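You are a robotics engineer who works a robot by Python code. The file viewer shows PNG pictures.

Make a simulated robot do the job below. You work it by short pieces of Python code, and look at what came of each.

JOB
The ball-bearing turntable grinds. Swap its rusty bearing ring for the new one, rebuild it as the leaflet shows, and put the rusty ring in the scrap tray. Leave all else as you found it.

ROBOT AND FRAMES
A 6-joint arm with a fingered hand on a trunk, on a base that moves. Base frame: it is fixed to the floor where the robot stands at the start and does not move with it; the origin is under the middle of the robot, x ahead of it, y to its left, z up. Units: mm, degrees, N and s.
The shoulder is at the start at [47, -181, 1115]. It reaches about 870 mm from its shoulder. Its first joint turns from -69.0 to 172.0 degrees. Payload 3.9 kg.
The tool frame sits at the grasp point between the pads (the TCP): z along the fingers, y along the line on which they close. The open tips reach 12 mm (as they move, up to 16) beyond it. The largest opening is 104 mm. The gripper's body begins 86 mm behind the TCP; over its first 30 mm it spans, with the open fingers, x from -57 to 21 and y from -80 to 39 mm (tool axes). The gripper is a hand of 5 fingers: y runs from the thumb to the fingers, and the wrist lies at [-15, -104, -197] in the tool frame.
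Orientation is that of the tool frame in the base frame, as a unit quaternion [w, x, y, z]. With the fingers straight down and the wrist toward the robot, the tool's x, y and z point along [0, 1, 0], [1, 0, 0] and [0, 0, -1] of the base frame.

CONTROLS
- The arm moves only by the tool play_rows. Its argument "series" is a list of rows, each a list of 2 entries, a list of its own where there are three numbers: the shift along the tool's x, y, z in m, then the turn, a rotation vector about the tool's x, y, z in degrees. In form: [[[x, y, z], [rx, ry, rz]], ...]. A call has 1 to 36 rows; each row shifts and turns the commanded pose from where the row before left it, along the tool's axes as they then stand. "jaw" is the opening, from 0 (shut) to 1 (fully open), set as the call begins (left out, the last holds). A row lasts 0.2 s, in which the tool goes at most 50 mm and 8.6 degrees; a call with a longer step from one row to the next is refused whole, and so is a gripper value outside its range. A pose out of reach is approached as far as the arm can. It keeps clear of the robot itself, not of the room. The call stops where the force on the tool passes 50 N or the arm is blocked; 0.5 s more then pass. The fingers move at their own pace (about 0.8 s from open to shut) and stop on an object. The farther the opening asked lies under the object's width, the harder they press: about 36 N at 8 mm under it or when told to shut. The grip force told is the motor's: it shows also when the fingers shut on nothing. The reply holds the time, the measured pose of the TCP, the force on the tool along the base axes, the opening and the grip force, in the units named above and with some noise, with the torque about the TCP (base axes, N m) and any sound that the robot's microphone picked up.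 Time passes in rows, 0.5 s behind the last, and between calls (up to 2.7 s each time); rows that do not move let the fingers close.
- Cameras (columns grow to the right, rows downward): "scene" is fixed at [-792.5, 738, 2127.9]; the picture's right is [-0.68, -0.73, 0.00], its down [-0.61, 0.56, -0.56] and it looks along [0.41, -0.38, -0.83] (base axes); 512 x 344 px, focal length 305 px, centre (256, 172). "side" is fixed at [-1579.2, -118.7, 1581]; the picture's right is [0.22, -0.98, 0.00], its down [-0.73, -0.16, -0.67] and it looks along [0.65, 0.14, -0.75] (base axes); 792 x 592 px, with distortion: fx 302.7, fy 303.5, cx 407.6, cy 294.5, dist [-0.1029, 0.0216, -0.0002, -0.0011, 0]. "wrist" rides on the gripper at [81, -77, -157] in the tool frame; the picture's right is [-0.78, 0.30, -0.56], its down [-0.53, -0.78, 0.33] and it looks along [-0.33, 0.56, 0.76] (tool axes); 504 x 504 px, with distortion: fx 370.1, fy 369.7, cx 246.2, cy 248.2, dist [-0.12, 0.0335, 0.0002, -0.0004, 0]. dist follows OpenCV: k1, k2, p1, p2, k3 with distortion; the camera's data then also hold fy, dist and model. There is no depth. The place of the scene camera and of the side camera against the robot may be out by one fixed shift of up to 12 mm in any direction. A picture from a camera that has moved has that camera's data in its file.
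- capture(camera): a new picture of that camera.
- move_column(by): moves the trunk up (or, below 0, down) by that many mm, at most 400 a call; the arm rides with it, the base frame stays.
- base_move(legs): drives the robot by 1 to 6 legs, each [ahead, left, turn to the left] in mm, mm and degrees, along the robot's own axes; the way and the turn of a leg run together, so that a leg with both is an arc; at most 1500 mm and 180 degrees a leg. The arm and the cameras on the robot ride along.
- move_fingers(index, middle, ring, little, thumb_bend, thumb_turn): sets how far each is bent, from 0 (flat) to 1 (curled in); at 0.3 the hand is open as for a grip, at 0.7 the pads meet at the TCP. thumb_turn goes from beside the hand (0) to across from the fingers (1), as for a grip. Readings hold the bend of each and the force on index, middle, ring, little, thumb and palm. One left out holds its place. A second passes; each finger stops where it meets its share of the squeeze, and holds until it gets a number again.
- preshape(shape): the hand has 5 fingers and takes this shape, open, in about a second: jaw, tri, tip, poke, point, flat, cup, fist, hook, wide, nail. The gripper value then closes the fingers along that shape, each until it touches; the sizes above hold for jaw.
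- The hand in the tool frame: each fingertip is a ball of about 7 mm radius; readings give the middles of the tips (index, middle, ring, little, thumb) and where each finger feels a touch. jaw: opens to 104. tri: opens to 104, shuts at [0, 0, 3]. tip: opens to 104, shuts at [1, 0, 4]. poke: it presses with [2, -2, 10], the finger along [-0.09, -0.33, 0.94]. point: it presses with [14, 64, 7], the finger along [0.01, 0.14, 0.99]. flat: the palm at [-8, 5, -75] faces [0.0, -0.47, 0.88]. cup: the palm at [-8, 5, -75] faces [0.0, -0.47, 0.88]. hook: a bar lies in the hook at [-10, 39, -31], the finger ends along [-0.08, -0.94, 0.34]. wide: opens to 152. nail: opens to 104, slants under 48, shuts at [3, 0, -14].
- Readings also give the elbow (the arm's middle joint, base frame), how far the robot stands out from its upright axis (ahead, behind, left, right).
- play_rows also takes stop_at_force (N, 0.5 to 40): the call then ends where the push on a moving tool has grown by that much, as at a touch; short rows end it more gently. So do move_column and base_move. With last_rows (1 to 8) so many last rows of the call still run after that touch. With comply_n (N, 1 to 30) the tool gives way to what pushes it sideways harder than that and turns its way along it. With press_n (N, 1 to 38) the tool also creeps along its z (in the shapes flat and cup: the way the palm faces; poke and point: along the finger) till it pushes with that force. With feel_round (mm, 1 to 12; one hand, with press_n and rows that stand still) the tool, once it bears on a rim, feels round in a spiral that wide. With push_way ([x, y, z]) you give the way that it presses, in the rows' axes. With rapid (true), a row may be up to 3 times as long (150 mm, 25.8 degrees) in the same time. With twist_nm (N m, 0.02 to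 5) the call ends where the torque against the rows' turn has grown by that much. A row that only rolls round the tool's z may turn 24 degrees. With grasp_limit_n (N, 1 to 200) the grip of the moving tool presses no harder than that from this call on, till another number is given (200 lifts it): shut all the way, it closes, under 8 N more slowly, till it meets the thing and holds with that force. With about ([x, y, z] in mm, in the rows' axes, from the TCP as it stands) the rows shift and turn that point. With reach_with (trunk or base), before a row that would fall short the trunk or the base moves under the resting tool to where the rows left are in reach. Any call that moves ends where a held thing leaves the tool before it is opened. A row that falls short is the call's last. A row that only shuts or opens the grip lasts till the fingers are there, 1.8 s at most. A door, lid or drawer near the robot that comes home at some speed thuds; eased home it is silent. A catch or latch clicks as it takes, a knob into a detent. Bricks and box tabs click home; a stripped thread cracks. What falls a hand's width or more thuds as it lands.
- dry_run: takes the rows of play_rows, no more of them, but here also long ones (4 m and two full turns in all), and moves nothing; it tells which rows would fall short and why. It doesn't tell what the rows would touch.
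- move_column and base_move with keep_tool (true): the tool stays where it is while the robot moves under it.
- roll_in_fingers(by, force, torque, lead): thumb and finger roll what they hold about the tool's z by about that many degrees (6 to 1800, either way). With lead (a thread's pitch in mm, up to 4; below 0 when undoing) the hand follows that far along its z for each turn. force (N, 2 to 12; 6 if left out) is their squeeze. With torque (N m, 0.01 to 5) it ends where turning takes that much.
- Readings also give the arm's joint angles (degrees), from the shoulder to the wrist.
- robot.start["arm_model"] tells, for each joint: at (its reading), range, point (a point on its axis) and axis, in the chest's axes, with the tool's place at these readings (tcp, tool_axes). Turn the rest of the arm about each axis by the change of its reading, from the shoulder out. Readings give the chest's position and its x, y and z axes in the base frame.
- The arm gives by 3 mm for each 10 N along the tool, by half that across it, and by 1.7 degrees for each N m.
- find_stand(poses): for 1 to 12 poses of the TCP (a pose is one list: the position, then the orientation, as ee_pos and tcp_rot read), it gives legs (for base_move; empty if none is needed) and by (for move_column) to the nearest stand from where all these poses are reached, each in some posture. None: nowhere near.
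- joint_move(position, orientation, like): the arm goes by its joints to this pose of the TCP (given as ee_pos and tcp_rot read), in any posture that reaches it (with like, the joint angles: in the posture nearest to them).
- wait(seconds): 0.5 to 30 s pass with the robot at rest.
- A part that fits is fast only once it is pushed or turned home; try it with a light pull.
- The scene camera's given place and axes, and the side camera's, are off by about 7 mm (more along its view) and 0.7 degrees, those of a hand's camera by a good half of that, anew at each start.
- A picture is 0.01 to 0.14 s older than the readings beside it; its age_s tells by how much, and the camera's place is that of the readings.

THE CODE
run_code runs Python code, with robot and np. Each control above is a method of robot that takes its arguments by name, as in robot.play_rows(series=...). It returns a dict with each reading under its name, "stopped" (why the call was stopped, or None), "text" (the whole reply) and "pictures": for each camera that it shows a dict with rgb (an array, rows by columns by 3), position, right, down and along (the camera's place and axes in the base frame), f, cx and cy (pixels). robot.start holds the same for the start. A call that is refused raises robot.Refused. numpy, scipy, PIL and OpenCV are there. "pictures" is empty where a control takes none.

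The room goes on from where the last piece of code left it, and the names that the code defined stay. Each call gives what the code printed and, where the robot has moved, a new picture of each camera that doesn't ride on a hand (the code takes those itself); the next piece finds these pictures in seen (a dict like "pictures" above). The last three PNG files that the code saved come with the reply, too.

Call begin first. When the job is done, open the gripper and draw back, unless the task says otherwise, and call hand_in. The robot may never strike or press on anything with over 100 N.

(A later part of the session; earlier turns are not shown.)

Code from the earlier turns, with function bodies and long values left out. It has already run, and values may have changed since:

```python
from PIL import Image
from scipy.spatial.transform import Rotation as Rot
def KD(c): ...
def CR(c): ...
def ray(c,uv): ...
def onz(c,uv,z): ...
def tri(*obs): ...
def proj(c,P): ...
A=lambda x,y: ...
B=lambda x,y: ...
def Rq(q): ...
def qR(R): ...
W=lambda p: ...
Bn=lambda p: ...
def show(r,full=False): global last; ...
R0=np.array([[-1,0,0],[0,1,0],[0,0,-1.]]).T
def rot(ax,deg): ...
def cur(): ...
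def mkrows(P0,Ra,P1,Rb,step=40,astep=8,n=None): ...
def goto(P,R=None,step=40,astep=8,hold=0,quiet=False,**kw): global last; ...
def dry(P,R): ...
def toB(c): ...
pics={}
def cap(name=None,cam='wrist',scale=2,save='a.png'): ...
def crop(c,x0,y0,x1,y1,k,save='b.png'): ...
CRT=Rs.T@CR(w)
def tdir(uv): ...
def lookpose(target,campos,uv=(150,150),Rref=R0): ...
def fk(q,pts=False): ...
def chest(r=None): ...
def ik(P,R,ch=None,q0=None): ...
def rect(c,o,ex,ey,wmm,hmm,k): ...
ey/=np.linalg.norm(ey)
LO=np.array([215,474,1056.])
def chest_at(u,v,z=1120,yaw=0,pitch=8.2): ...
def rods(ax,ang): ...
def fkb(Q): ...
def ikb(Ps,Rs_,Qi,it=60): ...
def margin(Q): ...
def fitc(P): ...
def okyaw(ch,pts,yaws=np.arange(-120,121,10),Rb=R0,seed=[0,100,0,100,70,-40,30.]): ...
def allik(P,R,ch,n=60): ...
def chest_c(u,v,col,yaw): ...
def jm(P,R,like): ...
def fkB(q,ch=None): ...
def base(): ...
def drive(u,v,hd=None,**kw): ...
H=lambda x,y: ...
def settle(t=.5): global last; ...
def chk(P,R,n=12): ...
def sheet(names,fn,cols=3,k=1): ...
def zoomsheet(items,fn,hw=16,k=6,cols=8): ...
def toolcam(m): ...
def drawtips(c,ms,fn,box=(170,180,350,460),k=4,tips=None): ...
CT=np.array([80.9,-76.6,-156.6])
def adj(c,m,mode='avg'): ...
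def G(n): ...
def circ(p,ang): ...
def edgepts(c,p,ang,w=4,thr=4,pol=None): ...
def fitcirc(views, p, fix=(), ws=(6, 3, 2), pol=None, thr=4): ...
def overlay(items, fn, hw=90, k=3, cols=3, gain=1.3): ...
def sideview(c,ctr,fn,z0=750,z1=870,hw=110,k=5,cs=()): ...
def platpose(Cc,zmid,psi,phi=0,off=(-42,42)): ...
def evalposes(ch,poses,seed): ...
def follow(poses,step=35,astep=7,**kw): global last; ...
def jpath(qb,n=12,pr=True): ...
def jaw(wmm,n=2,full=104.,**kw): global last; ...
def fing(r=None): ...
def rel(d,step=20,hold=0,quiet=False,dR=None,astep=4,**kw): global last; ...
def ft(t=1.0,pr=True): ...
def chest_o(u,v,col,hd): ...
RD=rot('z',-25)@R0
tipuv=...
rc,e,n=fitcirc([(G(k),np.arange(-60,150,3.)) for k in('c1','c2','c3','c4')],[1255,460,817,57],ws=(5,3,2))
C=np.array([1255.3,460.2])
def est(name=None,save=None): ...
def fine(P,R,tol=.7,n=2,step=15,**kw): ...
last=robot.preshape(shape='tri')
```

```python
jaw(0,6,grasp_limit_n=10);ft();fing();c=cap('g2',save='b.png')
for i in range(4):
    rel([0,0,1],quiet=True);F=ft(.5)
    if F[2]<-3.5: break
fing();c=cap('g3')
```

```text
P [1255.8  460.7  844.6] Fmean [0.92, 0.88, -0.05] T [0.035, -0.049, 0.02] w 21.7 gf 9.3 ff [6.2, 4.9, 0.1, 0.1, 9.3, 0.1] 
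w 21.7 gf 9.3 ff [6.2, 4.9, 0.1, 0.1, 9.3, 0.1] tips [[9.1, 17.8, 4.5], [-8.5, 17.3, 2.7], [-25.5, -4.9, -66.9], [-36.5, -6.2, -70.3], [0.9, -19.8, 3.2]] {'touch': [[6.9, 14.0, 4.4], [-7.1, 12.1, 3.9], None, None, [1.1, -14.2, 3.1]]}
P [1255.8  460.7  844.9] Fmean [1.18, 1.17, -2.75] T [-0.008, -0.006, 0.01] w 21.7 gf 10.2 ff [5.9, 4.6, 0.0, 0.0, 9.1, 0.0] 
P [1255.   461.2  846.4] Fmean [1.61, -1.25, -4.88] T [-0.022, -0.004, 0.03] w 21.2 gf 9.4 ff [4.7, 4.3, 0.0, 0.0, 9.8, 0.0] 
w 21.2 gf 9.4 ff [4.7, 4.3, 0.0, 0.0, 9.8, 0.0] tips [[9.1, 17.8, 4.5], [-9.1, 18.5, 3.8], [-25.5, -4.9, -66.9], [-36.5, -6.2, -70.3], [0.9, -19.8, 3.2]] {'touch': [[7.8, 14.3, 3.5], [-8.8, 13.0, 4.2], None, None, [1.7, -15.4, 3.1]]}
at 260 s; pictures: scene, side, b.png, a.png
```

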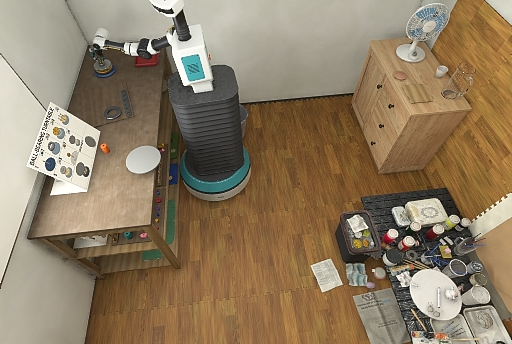

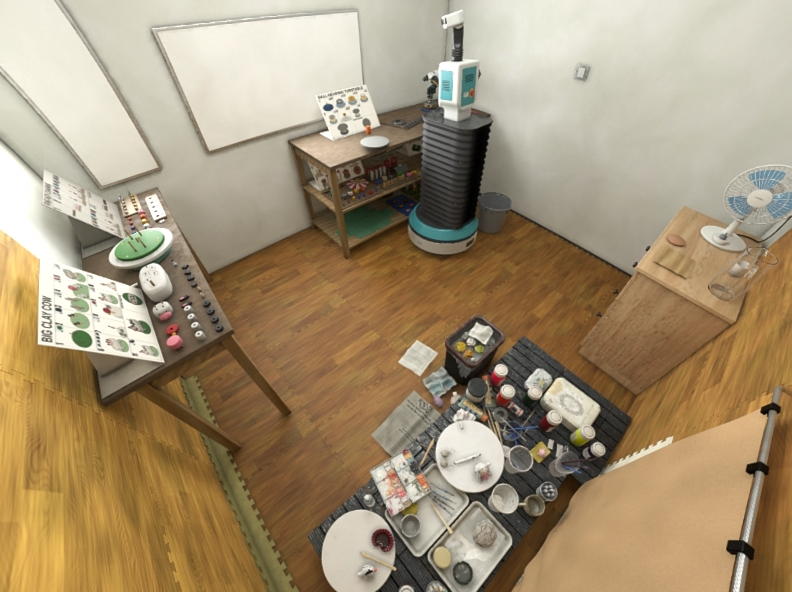

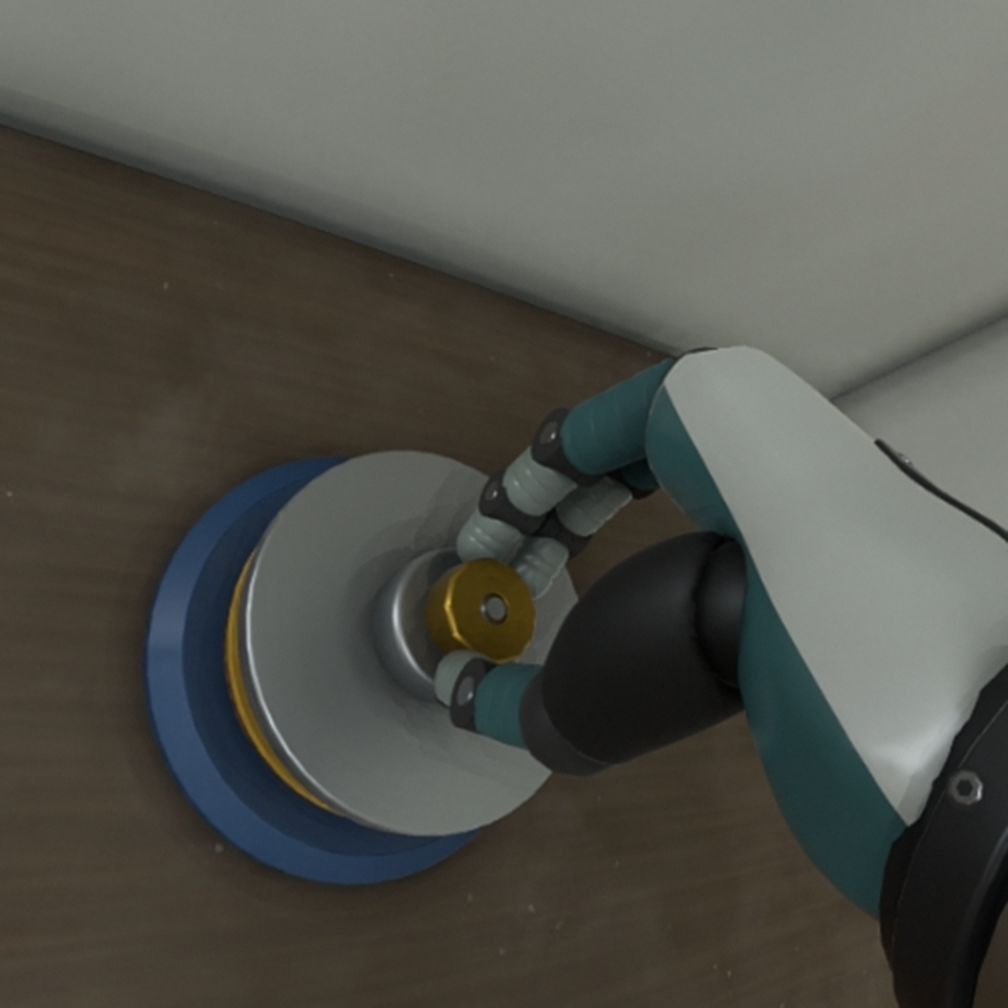

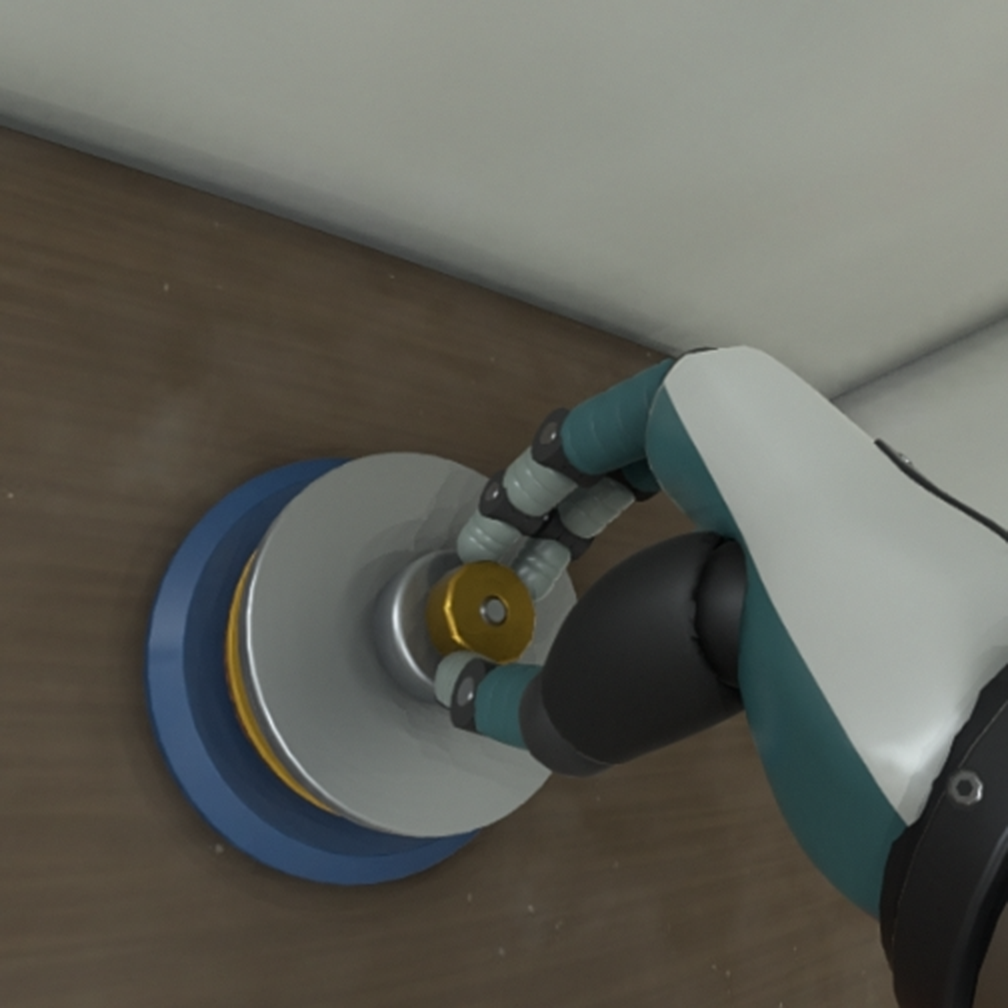

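```python
rel([0,0,-1.6],quiet=True);jaw(0,3,grasp_limit_n=15);ft(.5)
for i in range(3):
    rel([0,0,0],dR=rot('z',8),astep=2,twist_nm=.2,quiet=True);ft(.5)
    if last['stopped']: break
fing();c=cap('g4');print(last['text'])
zoomsheet([(pics[n],(246,304),n) for n in('g2','g3','g4')],'b.png',hw=40,k=6,cols=3)
crop(pics['leaf3'],0,0,504,504,2,'c.png')
```

```text
P [1255.4  461.5  846. ] Fmean [0.3, -2.49, -0.36] T [-0.044, -0.007, 0.03] w 20.8 gf 15.3 ff [6.5, 5.8, 0.1, 0.0, 14.6, 0.0] 
P [1256.2  459.8  844.8] Fmean [2.72, -2.0, 0.15] T [-0.032, 0.027, -0.07] w 20.2 gf 15.0 ff [6.8, 7.1, 0.1, 0.0, 13.8, 0.1] 
P [1256.5  459.6  844.8] Fmean [2.52, -1.26, -0.13] T [-0.002, -0.014, -0.28] w 20.7 gf 15.7 ff [7.5, 9.7, 0.1, 0.0, 15.1, 0.0] 
P [1255.6  461.7  845.7] Fmean [0.42, -2.86, 0.25] T [-0.02, 0.01, -0.23] w 21.3 gf 15.2 ff [5.3, 9.6, 0.0, 0.0, 15.3, 0.0] 
w 21.3 gf 15.2 ff [5.3, 9.6, 0.0, 0.0, 15.3, 0.0] tips [[9.1, 16.9, 4.3], [-8.7, 16.8, 2.6], [-25.5, -4.9, -66.9], [-36.5, -6.2, -70.3], [-0.8, -18.3, 2.8]] {'touch': [[7.6, 13.1, 4.8], [-7.1, 12.9, 3.2], None, None, [-0.9, -15.4, 3.6]]}
time: 266.4
ee_pos: [1277.8, 331.7, 845.7]
tcp_rot: [0.003, 0.323, 0.946, -0.003]
ft_force: [-2.3, -3.0, -0.6]
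mean force: [-1.34, -2.56, 0.25]
ft_torque: [-0.01, 0.02, -0.23]
grip_width: 21.3
gripper_force: 15.2
shape: tri
bend: [0.62, 0.63, 1.0, 1.0, 0.61, 1.0]
finger forces: [5.3, 9.6, 0.0, 0.0, 15.3, 0.0]
fingertips: [[9.1, 16.9, 4.3], [-8.7, 16.8, 2.6], [-25.5, -4.9, -66.9], [-36.5, -6.2, -70.3], [-0.8, -18.3, 2.8]]
touch: [[7.6, 13.1, 4.8], [-7.1, 12.9, 3.2], -, -, [-0.9, -15.4, 3.6]]
joint angles: [61.6, 30.0, 0.0, 36.3, 26.9, -61.5, -19.5]
elbow: [931.6, 123.8, 1051.4]
trunk travel left (down, up): [-288.0, 169.0]
robot x, y, heading: [487.4, 51.0, 59.3]
stands out: [701.0, 309.0, 296.0, 600.0]
chest position: [486.3, 43.1, 1183.1]
chest axes: [[0.5101, 0.8565, -0.0785], [-0.859, 0.512, 0.0037], [0.0434, 0.0655, 0.9969]]
at 266 s; pictures: scene, side, a.png, b.png, c.png
```

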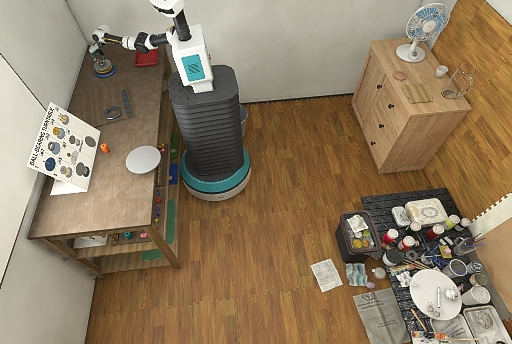

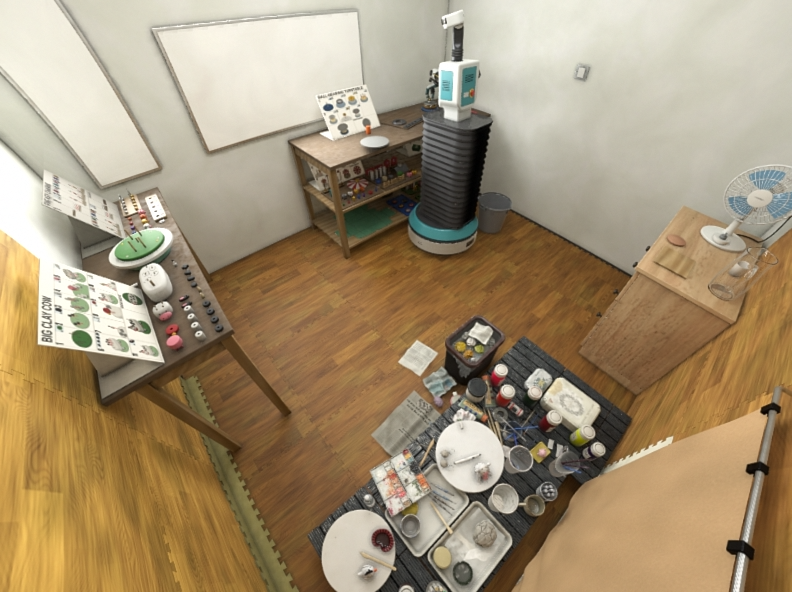

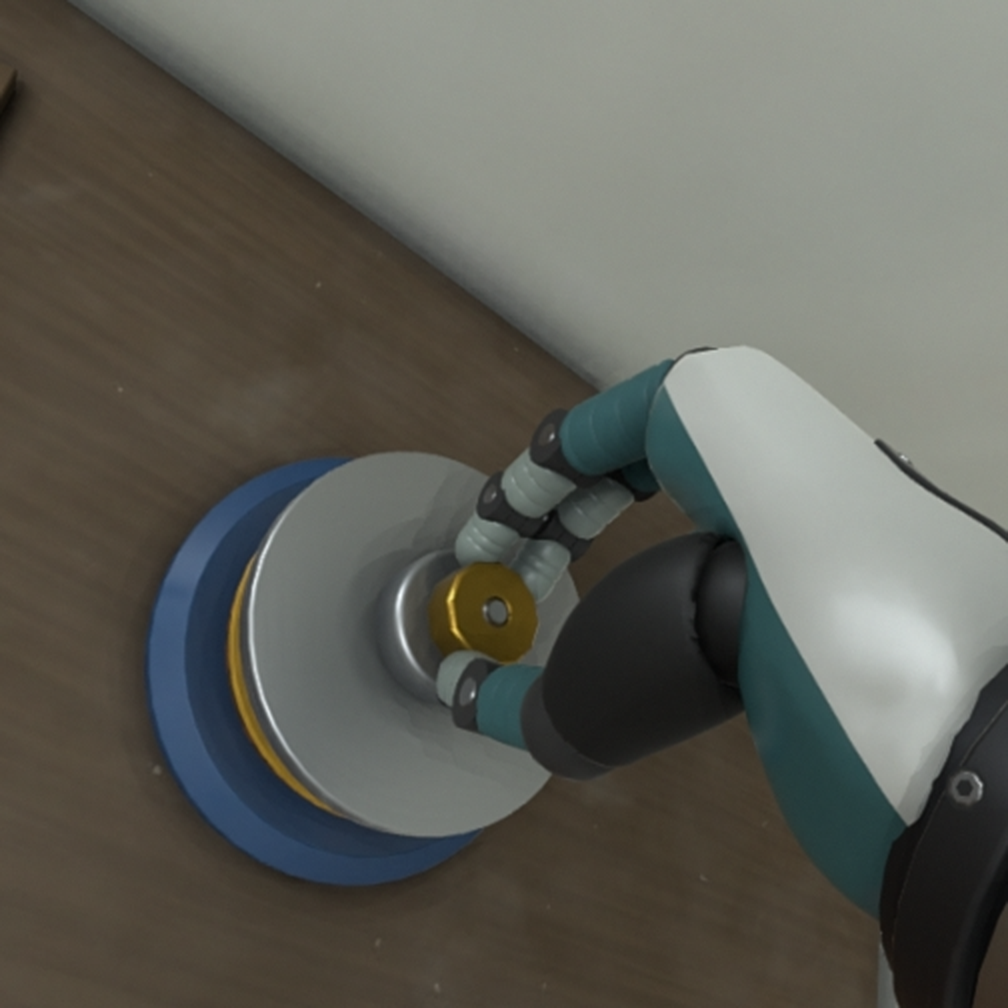

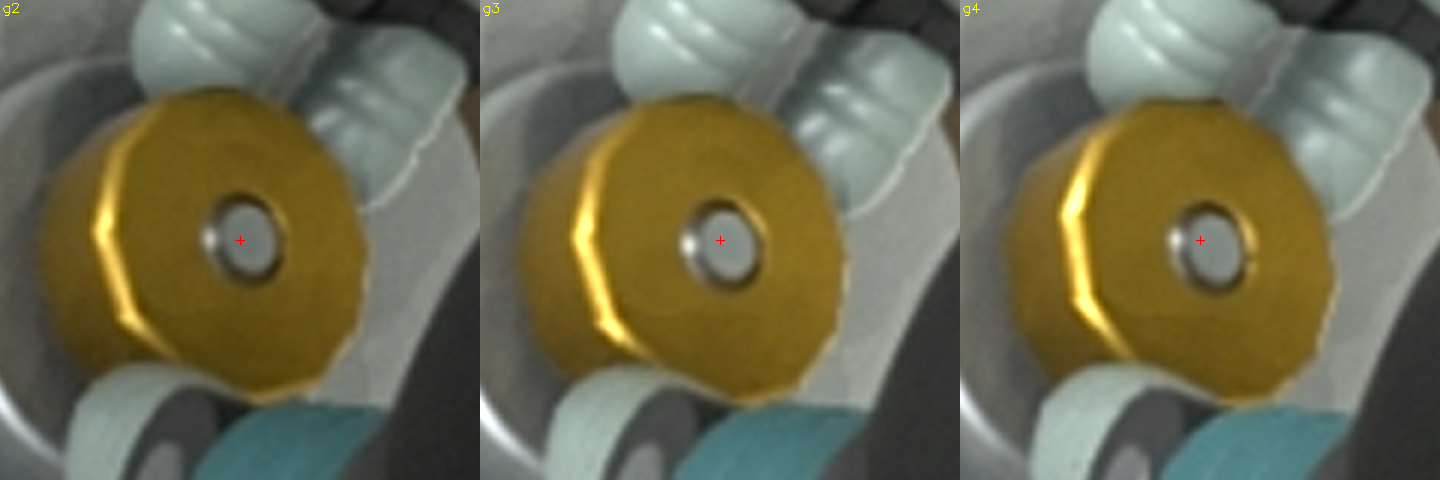

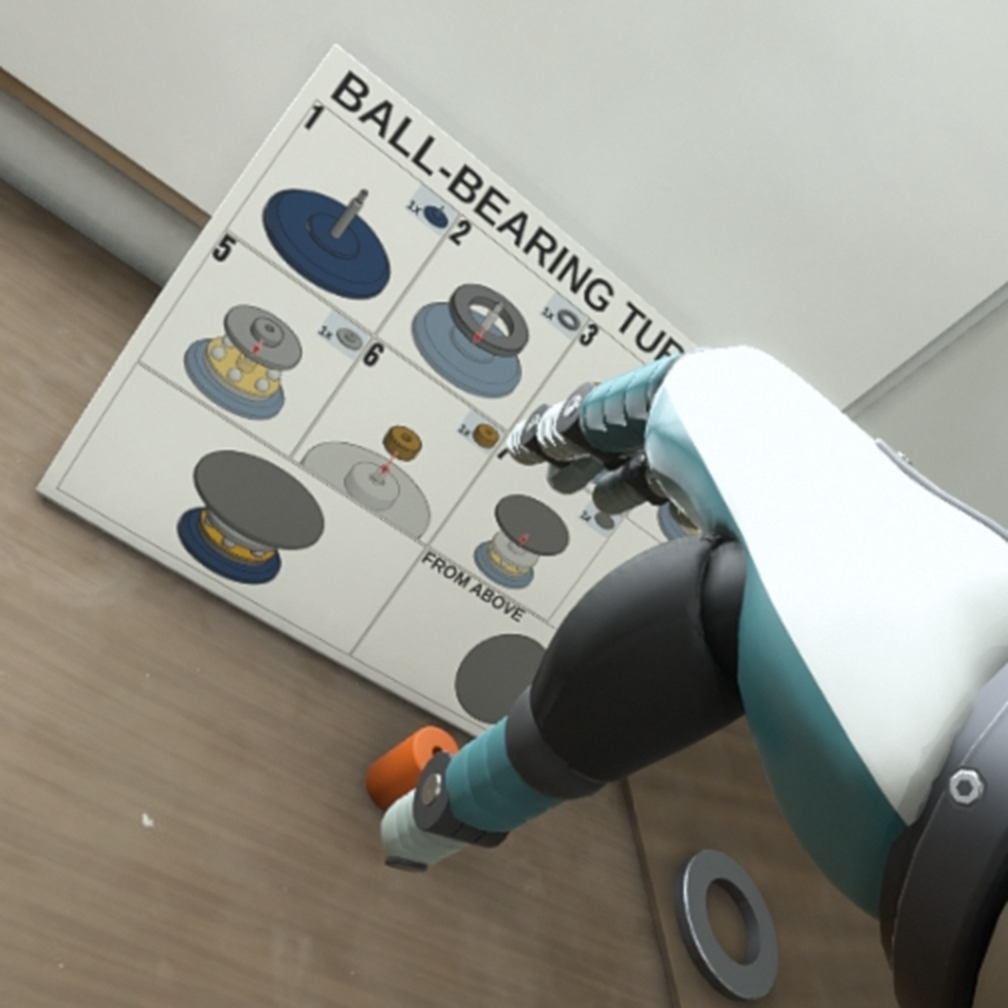

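```python
def top(c,ctr,z,hw,k): return rect(c,[ctr[0]-hw,ctr[1]+hw,z],[1,0,0],[0,-1,0],2*hw,2*hw,k)
def tops(names,ctr,z,hw,k,fn,gain=1.4):
    Image.fromarray(np.clip(np.hstack([top(G(n),ctr,z,hw,k) for n in names])*gain,0,255).astype('u1')).save(fn)
tops(['g1','g2','g4'],C,846,20,12,'a.png')
Image.fromarray(rect(pics['leaf3'],LO+[125,0,0]+ey*100,[1,0,0],ey,100,80,9)).save('b.png')
Image.fromarray(rect(pics['leaf3'],LO+[55,0,0]+ey*35,[1,0,0],ey,80,70,10)).save('c.png')
```

```text
at 266 s; pictures: a.png, b.png, c.png
```

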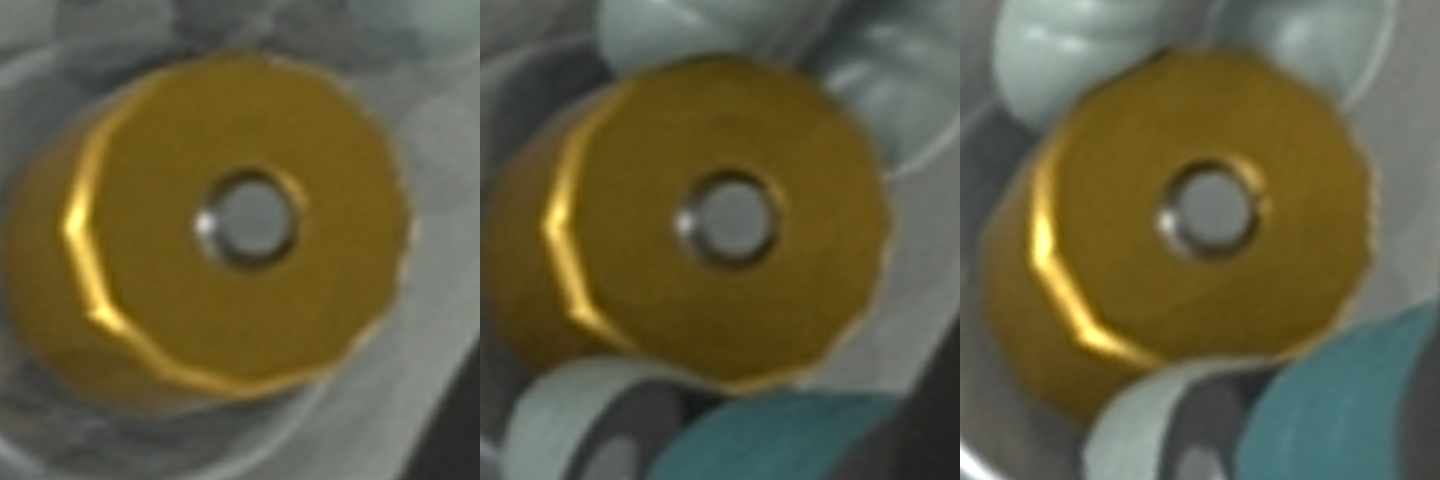

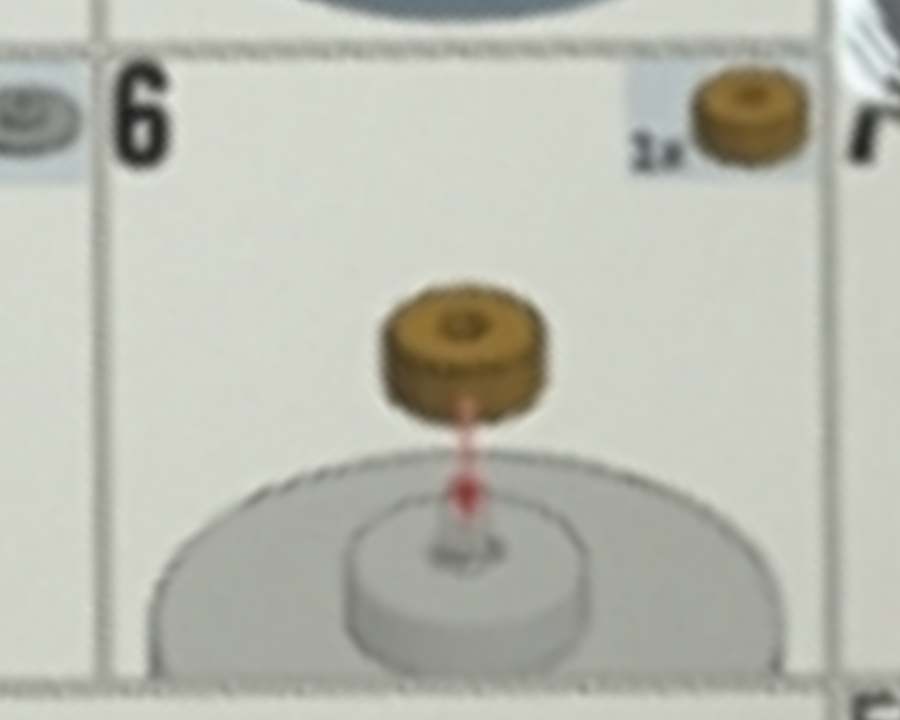

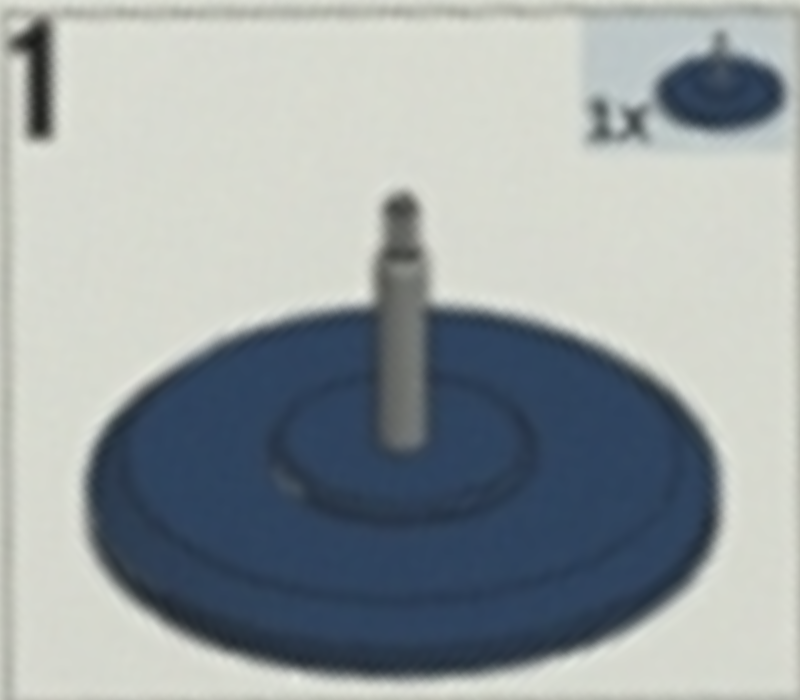

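```python
jaw(46,5);rel([0,0,35],step=10)
goto([1230,390,880],rot('z',-35)@rot('x',35)@R0,step=25,astep=6)
fine([1228.5,389.6,850.2],rot('z',-35)@rot('x',35)@R0,n=1)
cap('c4b',save=None)
sideview(G('c4'),C,'a.png',z0=720,z1=860,hw=85,k=6);sideview(G('c4b'),C,'b.png',z0=720,z1=860,hw=85,k=6)
```

```text
t 269.7 P [1256.1  461.8  880.7] z [0.009, -0.003, -1.0] y [0.025, 1.0, -0.003] F [-0.5  0.7  0. ] w 46.2 gf 0.1 stop None
t 272.8 P [1230.7  389.3  880. ] z [0.324, 0.476, -0.818] y [0.469, 0.67, 0.576] F [ 0.2 -0.2 -0.7] w 46.2 gf 0.0 stop None
fine: err [-0.1 -0.4  0.5] [0.2 0.2 0.4]
at 275 s; pictures: scene, side, a.png, b.png
```

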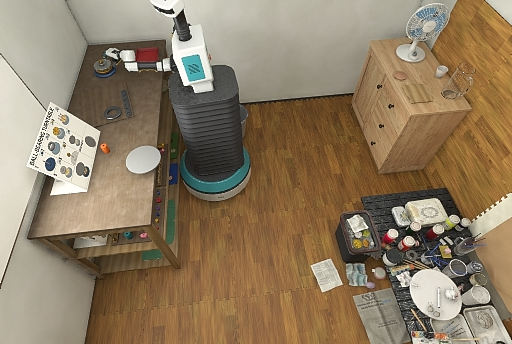

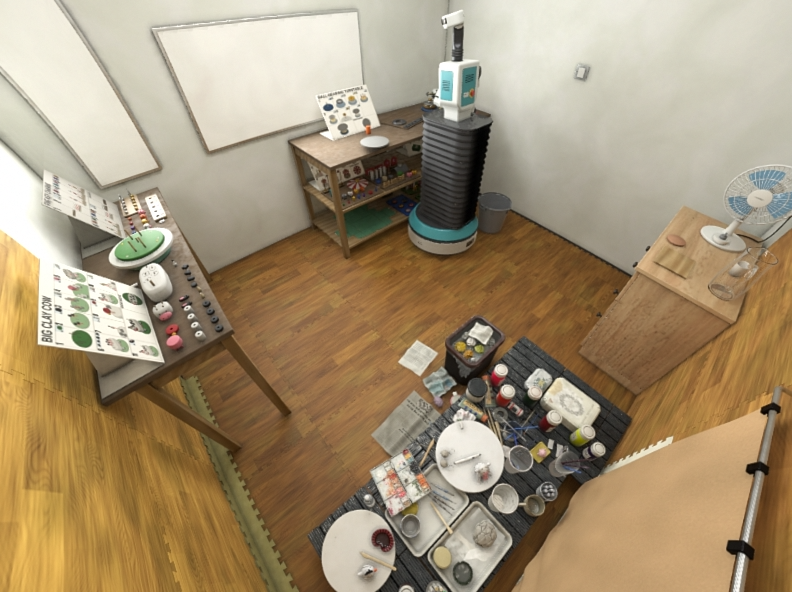

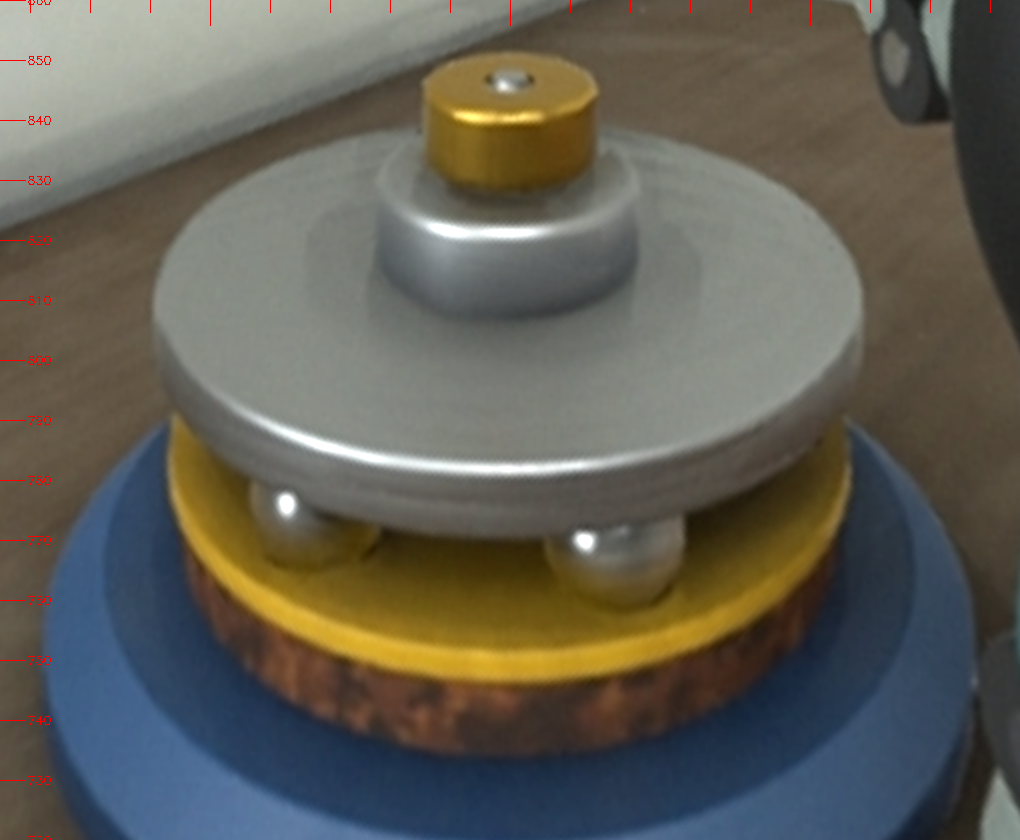

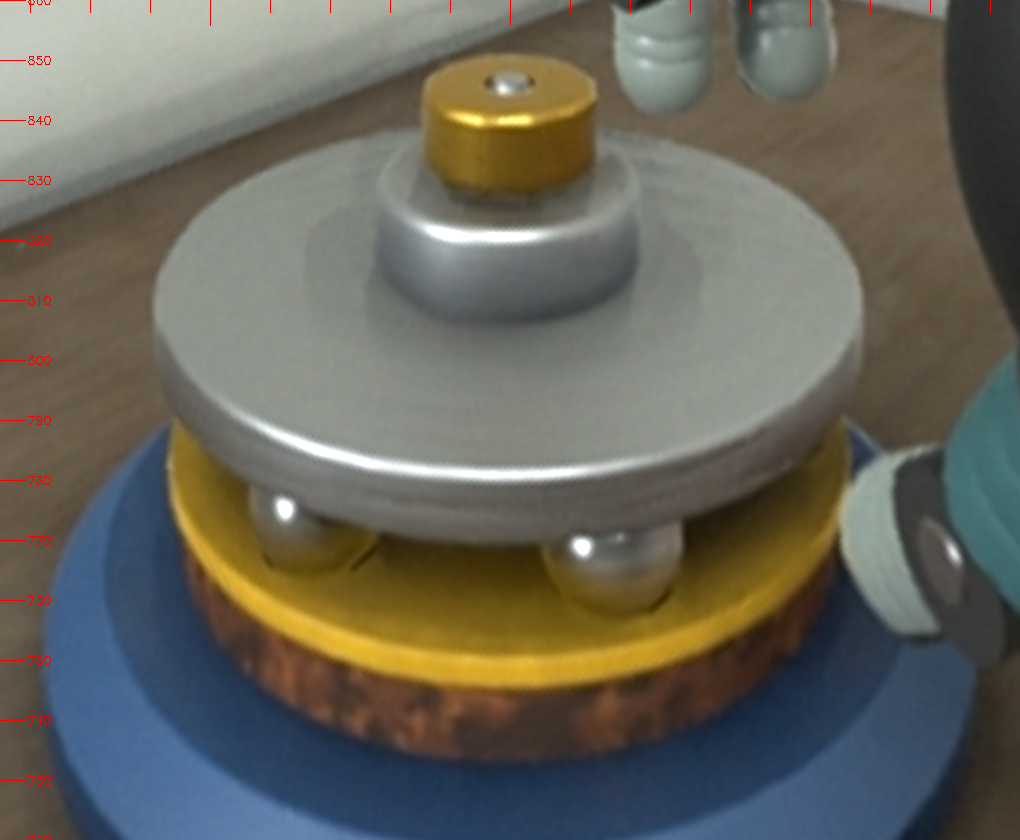

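```python
goto([1235,400,885],RD,step=25,astep=6)
fine([*C,870],RD,n=1)
fine([*C,844.3],RD,step=6,stop_at_force=3)
jaw(0,6,grasp_limit_n=25);ft();fing();cap('g5',save=None)
for i in range(9):
    rel([0,0,1],quiet=True);F=ft(.5)
    if F[2]<-13: break
fing();c=cap('g6');print(last['text'][-300:])
zoomsheet([(pics[n],(246,304),n) for n in('g5','g6')],'b.png',hw=40,k=7,cols=2)
```

```text
t 277.3 P [1234.6  399.1  886.5] z [0.004, -0.002, -1.0] y [0.427, 0.904, 0.0] F [-0.9  0.4 -0.6] w 46.2 gf 0.0 stop None
fine: err [ 0.6  0.3 -0.1] [-0.   0.   0.2]
fine: err [-0.1 -0.4  0.4] [0.3 0.  0.2]
P [1255.6  459.5  844.6] Fmean [0.4, -0.49, 0.3] T [0.006, -0.008, 0.0] w 19.1 gf 25.1 ff [10.8, 10.4, 0.0, 0.1, 23.3, 0.1] 
w 19.1 gf 25.1 ff [10.8, 10.4, 0.0, 0.1, 23.3, 0.1] tips [[10.1, 16.9, 3.8], [-9.3, 16.6, 2.8], [-24.7, -4.8, -64.9], [-37.4, -6.0, -70.8], [-0.3, -17.4, 3.5]] {'touch': [[7.7, 12.7, 3.5], [-7.3, 14.8, 2.5], None, None, [1.2, -13.9, 2.6]]}
P [1255.7  459.9  844.8] Fmean [-0.13, -2.02, -2.57] T [-0.018, 0.024, 0.02] w 18.7 gf 25.1 ff [10.4, 10.1, 0.1, 0.0, 24.1, 0.0] 
P [1255.7  459.7  844.9] Fmean [0.71, -0.77, -3.02] T [0.006, -0.008, -0.01] w 18.7 gf 25.1 ff [10.9, 10.5, 0.0, 0.1, 23.2, 0.0] 
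P [1255.8  459.9  845.1] Fmean [-0.63, -2.11, -5.34] T [-0.034, 0.013, 0.01] w 18.5 gf 24.8 ff [10.3, 9.9, 0.1, 0.0, 24.1, 0.0] 
P [1256.   460.8  845.2] Fmean [-0.28, -3.13, -6.59] T [-0.024, -0.018, 0.03] w 17.2 gf 25.3 ff [11.9, 11.8, 0.0, 0.0, 24.1, 0.0] 
P [1256.   460.7  845.4] Fmean [0.79, -1.11, -7.3] T [0.023, -0.032, 0.01] w 16.9 gf 25.0 ff [12.1, 12.1, 0.1, 0.1, 23.0, 0.1] 
P [1255.7  460.6  845.6] Fmean [0.17, -0.73, -9.86] T [0.042, -0.007, 0.04] w 16.8 gf 25.4 ff [12.0, 11.2, 0.1, 0.0, 22.5, 0.0] 
P [1254.5  460.6  844.8] Fmean [-0.86, -0.79, -13.11] T [0.046, -0.029, 0.07] w 17.1 gf 25.1 ff [10.8, 9.2, 0.0, 0.0, 22.4, 0.1] 
w 17.1 gf 25.1 ff [10.8, 9.2, 0.0, 0.0, 22.4, 0.1] tips [[8.4, 16.2, 3.6], [-9.8, 16.9, 3.7], [-24.7, -4.8, -64.9], [-37.4, -6.0, -70.8], [0.2, -19.7, 3.5]] {'touch': [[6.8, 13.1, 4.0], [-8.2, 12.4, 3.4], None, None, [-0.4, -14.2, 2.8]]}
62.9, 12.4]
elbow: [910.3, 121.1, 1016.2]
trunk travel left (down, up): [-288.0, 169.0]
robot x, y, heading: [487.5, 51.0, 59.3]
stands out: [693.0, 308.0, 296.0, 601.0]
chest position: [489.2, 43.1, 1183.4]
chest axes: [[0.5101, 0.8564, -0.0805], [-0.8589, 0.5121, 0.0049], [0.0454, 0.0667, 0.9967]]
at 295 s; pictures: scene, side, a.png, b.png
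```

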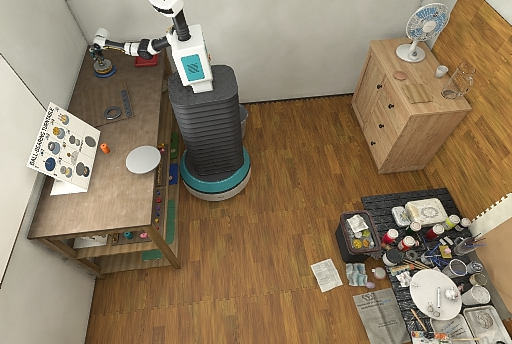

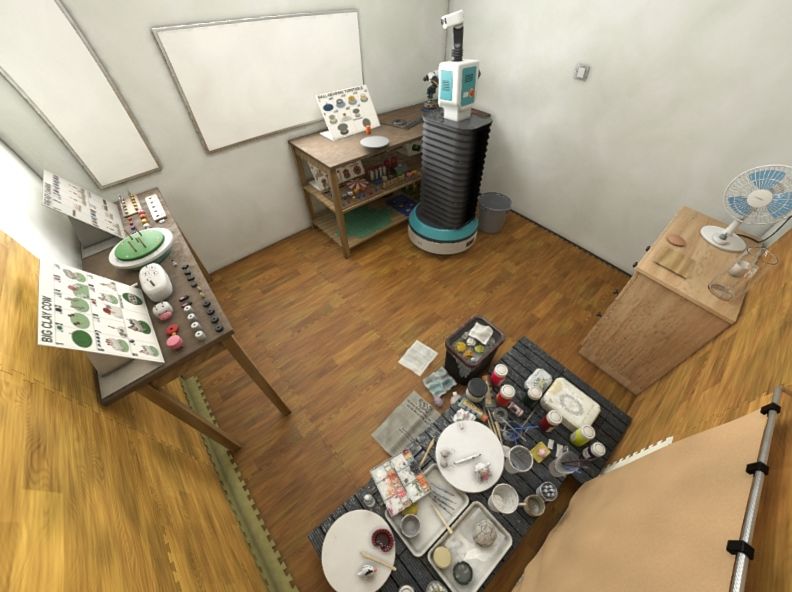

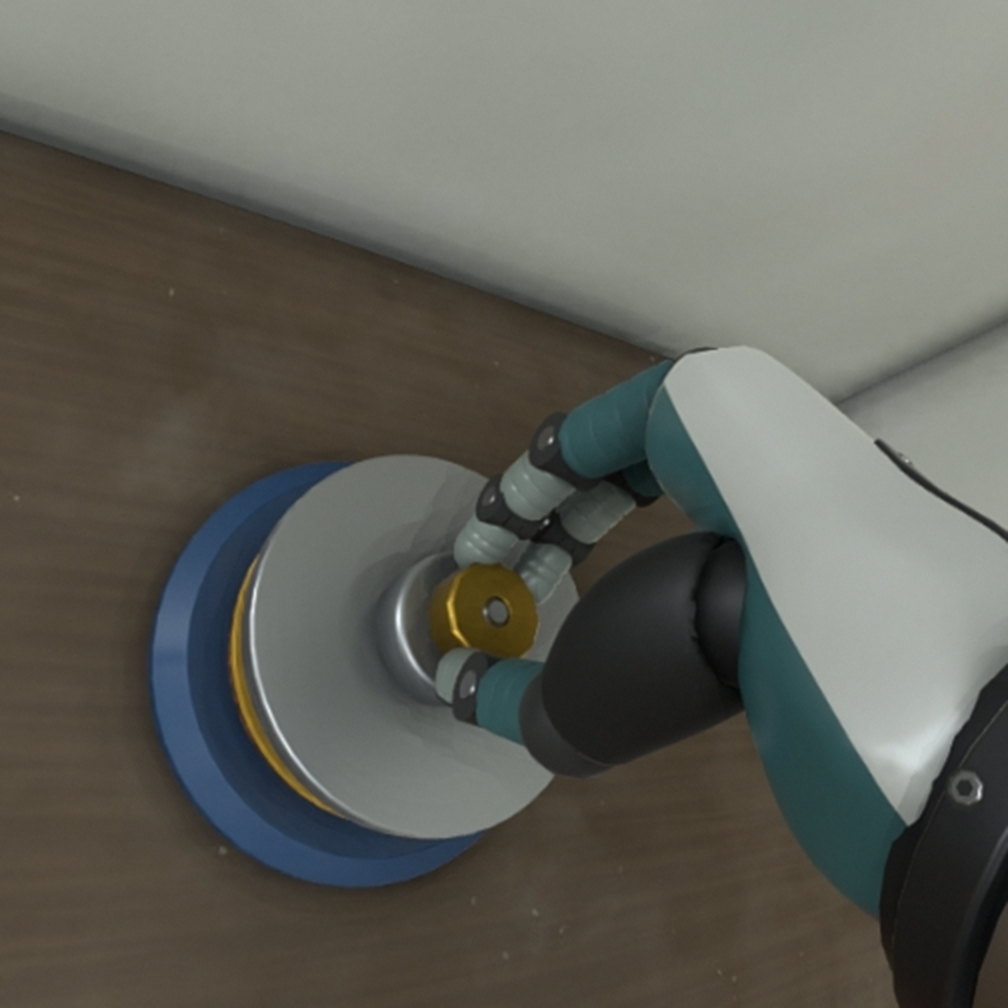

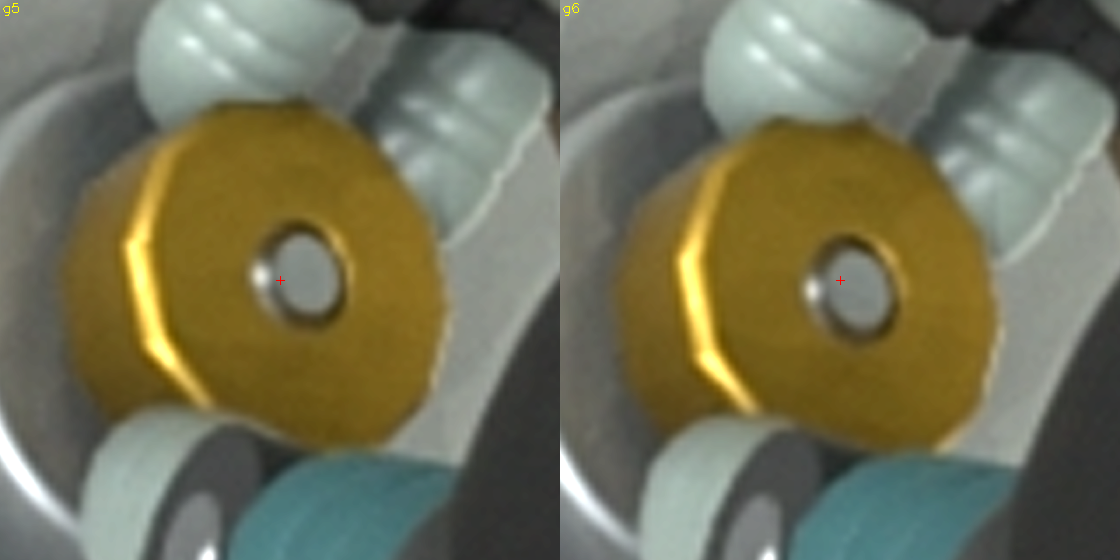

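```python
rel([0,0,-6.5],step=2,quiet=True);ft(.5)
jaw(44,5)
fine([*C,844.3],rot('z',-62)@R0,step=6,stop_at_force=5)
jaw(0,6,grasp_limit_n=25);ft(.5);cap('g7',save=None)
for i in range(7):
    rel([0,0,0.2],dR=rot('z',8),astep=2,twist_nm=.6,quiet=True);ft(.5)
    if last['stopped']: break
cap('g8',save=None);show(last)
tops(['g7','g8'],C,846,20,14,'a.png')
```

```text
P [1254.   462.3  845.3] Fmean [-3.93, -3.18, -0.05] T [-0.032, 0.027, 0.07] w 17.0 gf 24.8 ff [11.0, 8.9, 0.0, 0.0, 25.2, 0.0] 
fine: err [-0.2  0.6 -0.1] [ 0.1  0.1 -0.2]
P [1255.   461.2  844.1] Fmean [0.77, 1.35, 0.16] T [0.023, -0.032, 0.06] w 18.6 gf 25.5 ff [12.5, 10.5, 0.1, 0.0, 22.0, 0.1] 
P [1256.7  460.7  844.4] Fmean [1.41, -0.45, 0.44] T [0.034, -0.013, -0.12] w 18.1 gf 25.0 ff [13.1, 11.7, 0.0, 0.0, 22.0, 0.0] 
P [1254.3  460.6  843.2] Fmean [1.08, 2.96, 0.32] T [0.067, -0.075, -0.04] w 19.2 gf 25.1 ff [13.2, 12.8, 0.1, 0.0, 21.2, 0.0] 
P [1254.2  460.6  843.4] Fmean [0.52, 2.27, 0.91] T [0.033, -0.063, -0.03] w 18.9 gf 25.4 ff [12.7, 11.5, 0.1, 0.0, 22.2, 0.1] 
P [1254.5  460.8  843.4] Fmean [0.68, 2.4, 0.73] T [0.058, 0.005, -0.01] w 19.0 gf 25.5 ff [13.9, 11.3, 0.0, 0.0, 20.4, 0.0] 
P [1254.3  460.2  843.4] Fmean [1.05, 3.94, 0.3] T [0.099, -0.052, -0.06] w 19.0 gf 24.9 ff [12.9, 11.5, 0.0, 0.0, 20.9, 0.0] 
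P [1254.4  460.4  843.5] Fmean [0.27, 1.98, 0.42] T [0.023, -0.032, -0.06] w 19.0 gf 19.8 ff [12.2, 10.9, 0.1, 0.1, 21.8, 0.1] 
P [1253.8  460.7  843.4] Fmean [-1.05, 2.85, 0.75] T [0.074, 0.017, -0.03] w 19.6 gf 25.3 ff [15.8, 13.3, 0.0, 0.0, 22.2, 0.0] 
t 320.3 P [1253.8  460.7  843.4] z [-0.009, 0.002, -1.0] y [0.108, 0.994, 0.001] F [-1.2  2.6  1.1] w 19.6 gf 25.3 stop None
at 320 s; pictures: scene, side, a.png
```

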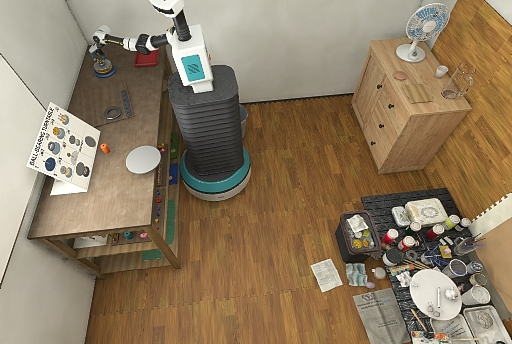

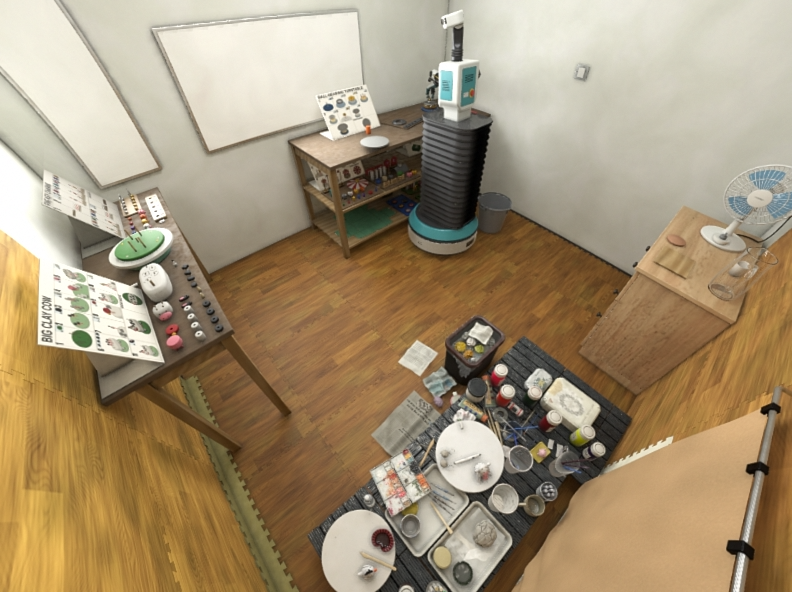

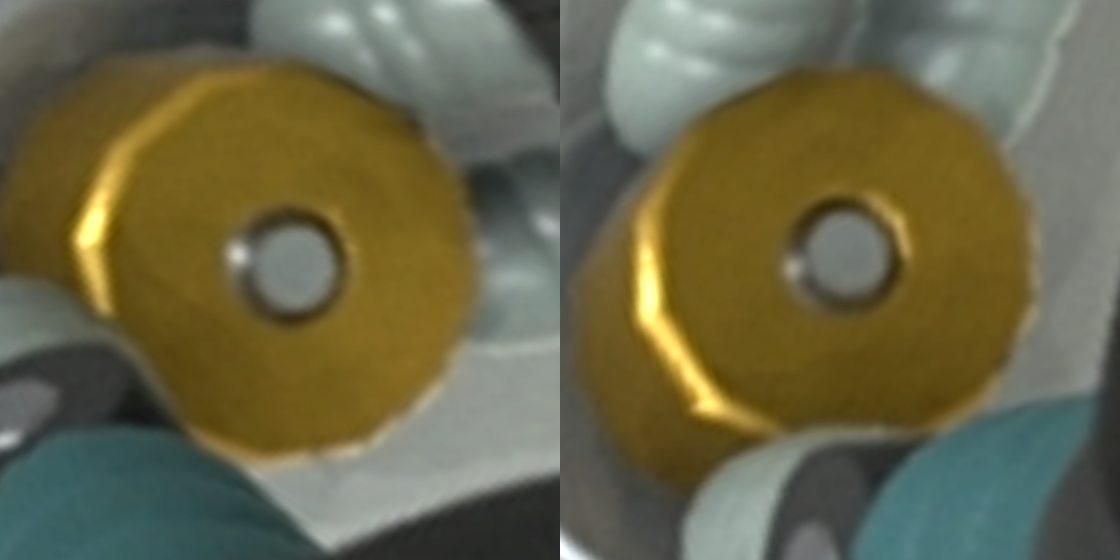

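```python
jaw(46,5);rel([0,0,25],step=10,quiet=True)
last=robot.preshape(shape='tip');jaw(42,4,grasp_limit_n=200)
fine([*C,865],RD,n=1)
fine([*C,844.5],RD,step=6,stop_at_force=3)
cap('n0',save=None)
r=robot.roll_in_fingers(by=-360,force=6,lead=-1.25);show(r,True)
settle();cap('n1',save='b.png')
tops(['n0','n1'],C,846,20,14,'a.png')
```

```text
fine: err [ 1.5 -0.6  0.7] [ 0.2  0.2 -0.1]
fine: err [ 0.4  0.6 -0.2] [0.1 0.4 0. ]
t 397.0 P [1254.3  461.8  846.4] z [0.003, -0.014, -1.0] y [0.264, 0.965, -0.013] F [-0.1  0.3 -0.1] w 32.5 gf 0.1 stop None
time: 397.0
ee_pos: [1276.8, 332.6, 846.4]
tcp_rot: [0.0, 0.432, 0.902, -0.007]
ft_force: [0.1, 0.3, -0.1]
mean force: [0.09, -0.04, -0.68]
ft_torque: [0.02, 0.02, 0.01]
grip_width: 32.5
gripper_force: 0.1
shape: tip
bend: [0.57, 0.94, 0.95, 0.96, 0.56, 1.0]
finger forces: [0.1, 0.0, 0.0, 0.0, 0.0, 0.0]
fingertips: [[0.1, 24.0, 3.3], [-8.5, -3.9, -48.0], [-25.3, -7.0, -56.5], [-35.9, -8.5, -62.3], [0.4, -23.6, 3.7]]
joint angles: [58.2, 27.9, 0.0, 41.7, 15.9, -62.0, -0.4]
elbow: [919.5, 120.1, 1031.0]
trunk travel left (down, up): [-288.0, 169.0]
robot x, y, heading: [487.5, 51.0, 59.3]
stands out: [695.0, 309.0, 296.0, 602.0]
chest position: [485.6, 42.7, 1183.1]
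chest axes: [[0.5102, 0.8564, -0.0787], [-0.8589, 0.5121, 0.0035], [0.0433, 0.0658, 0.9969]]
fingers rolled: -210.0
strokes: 7
at 398 s; pictures: scene, side, b.png, a.png
```

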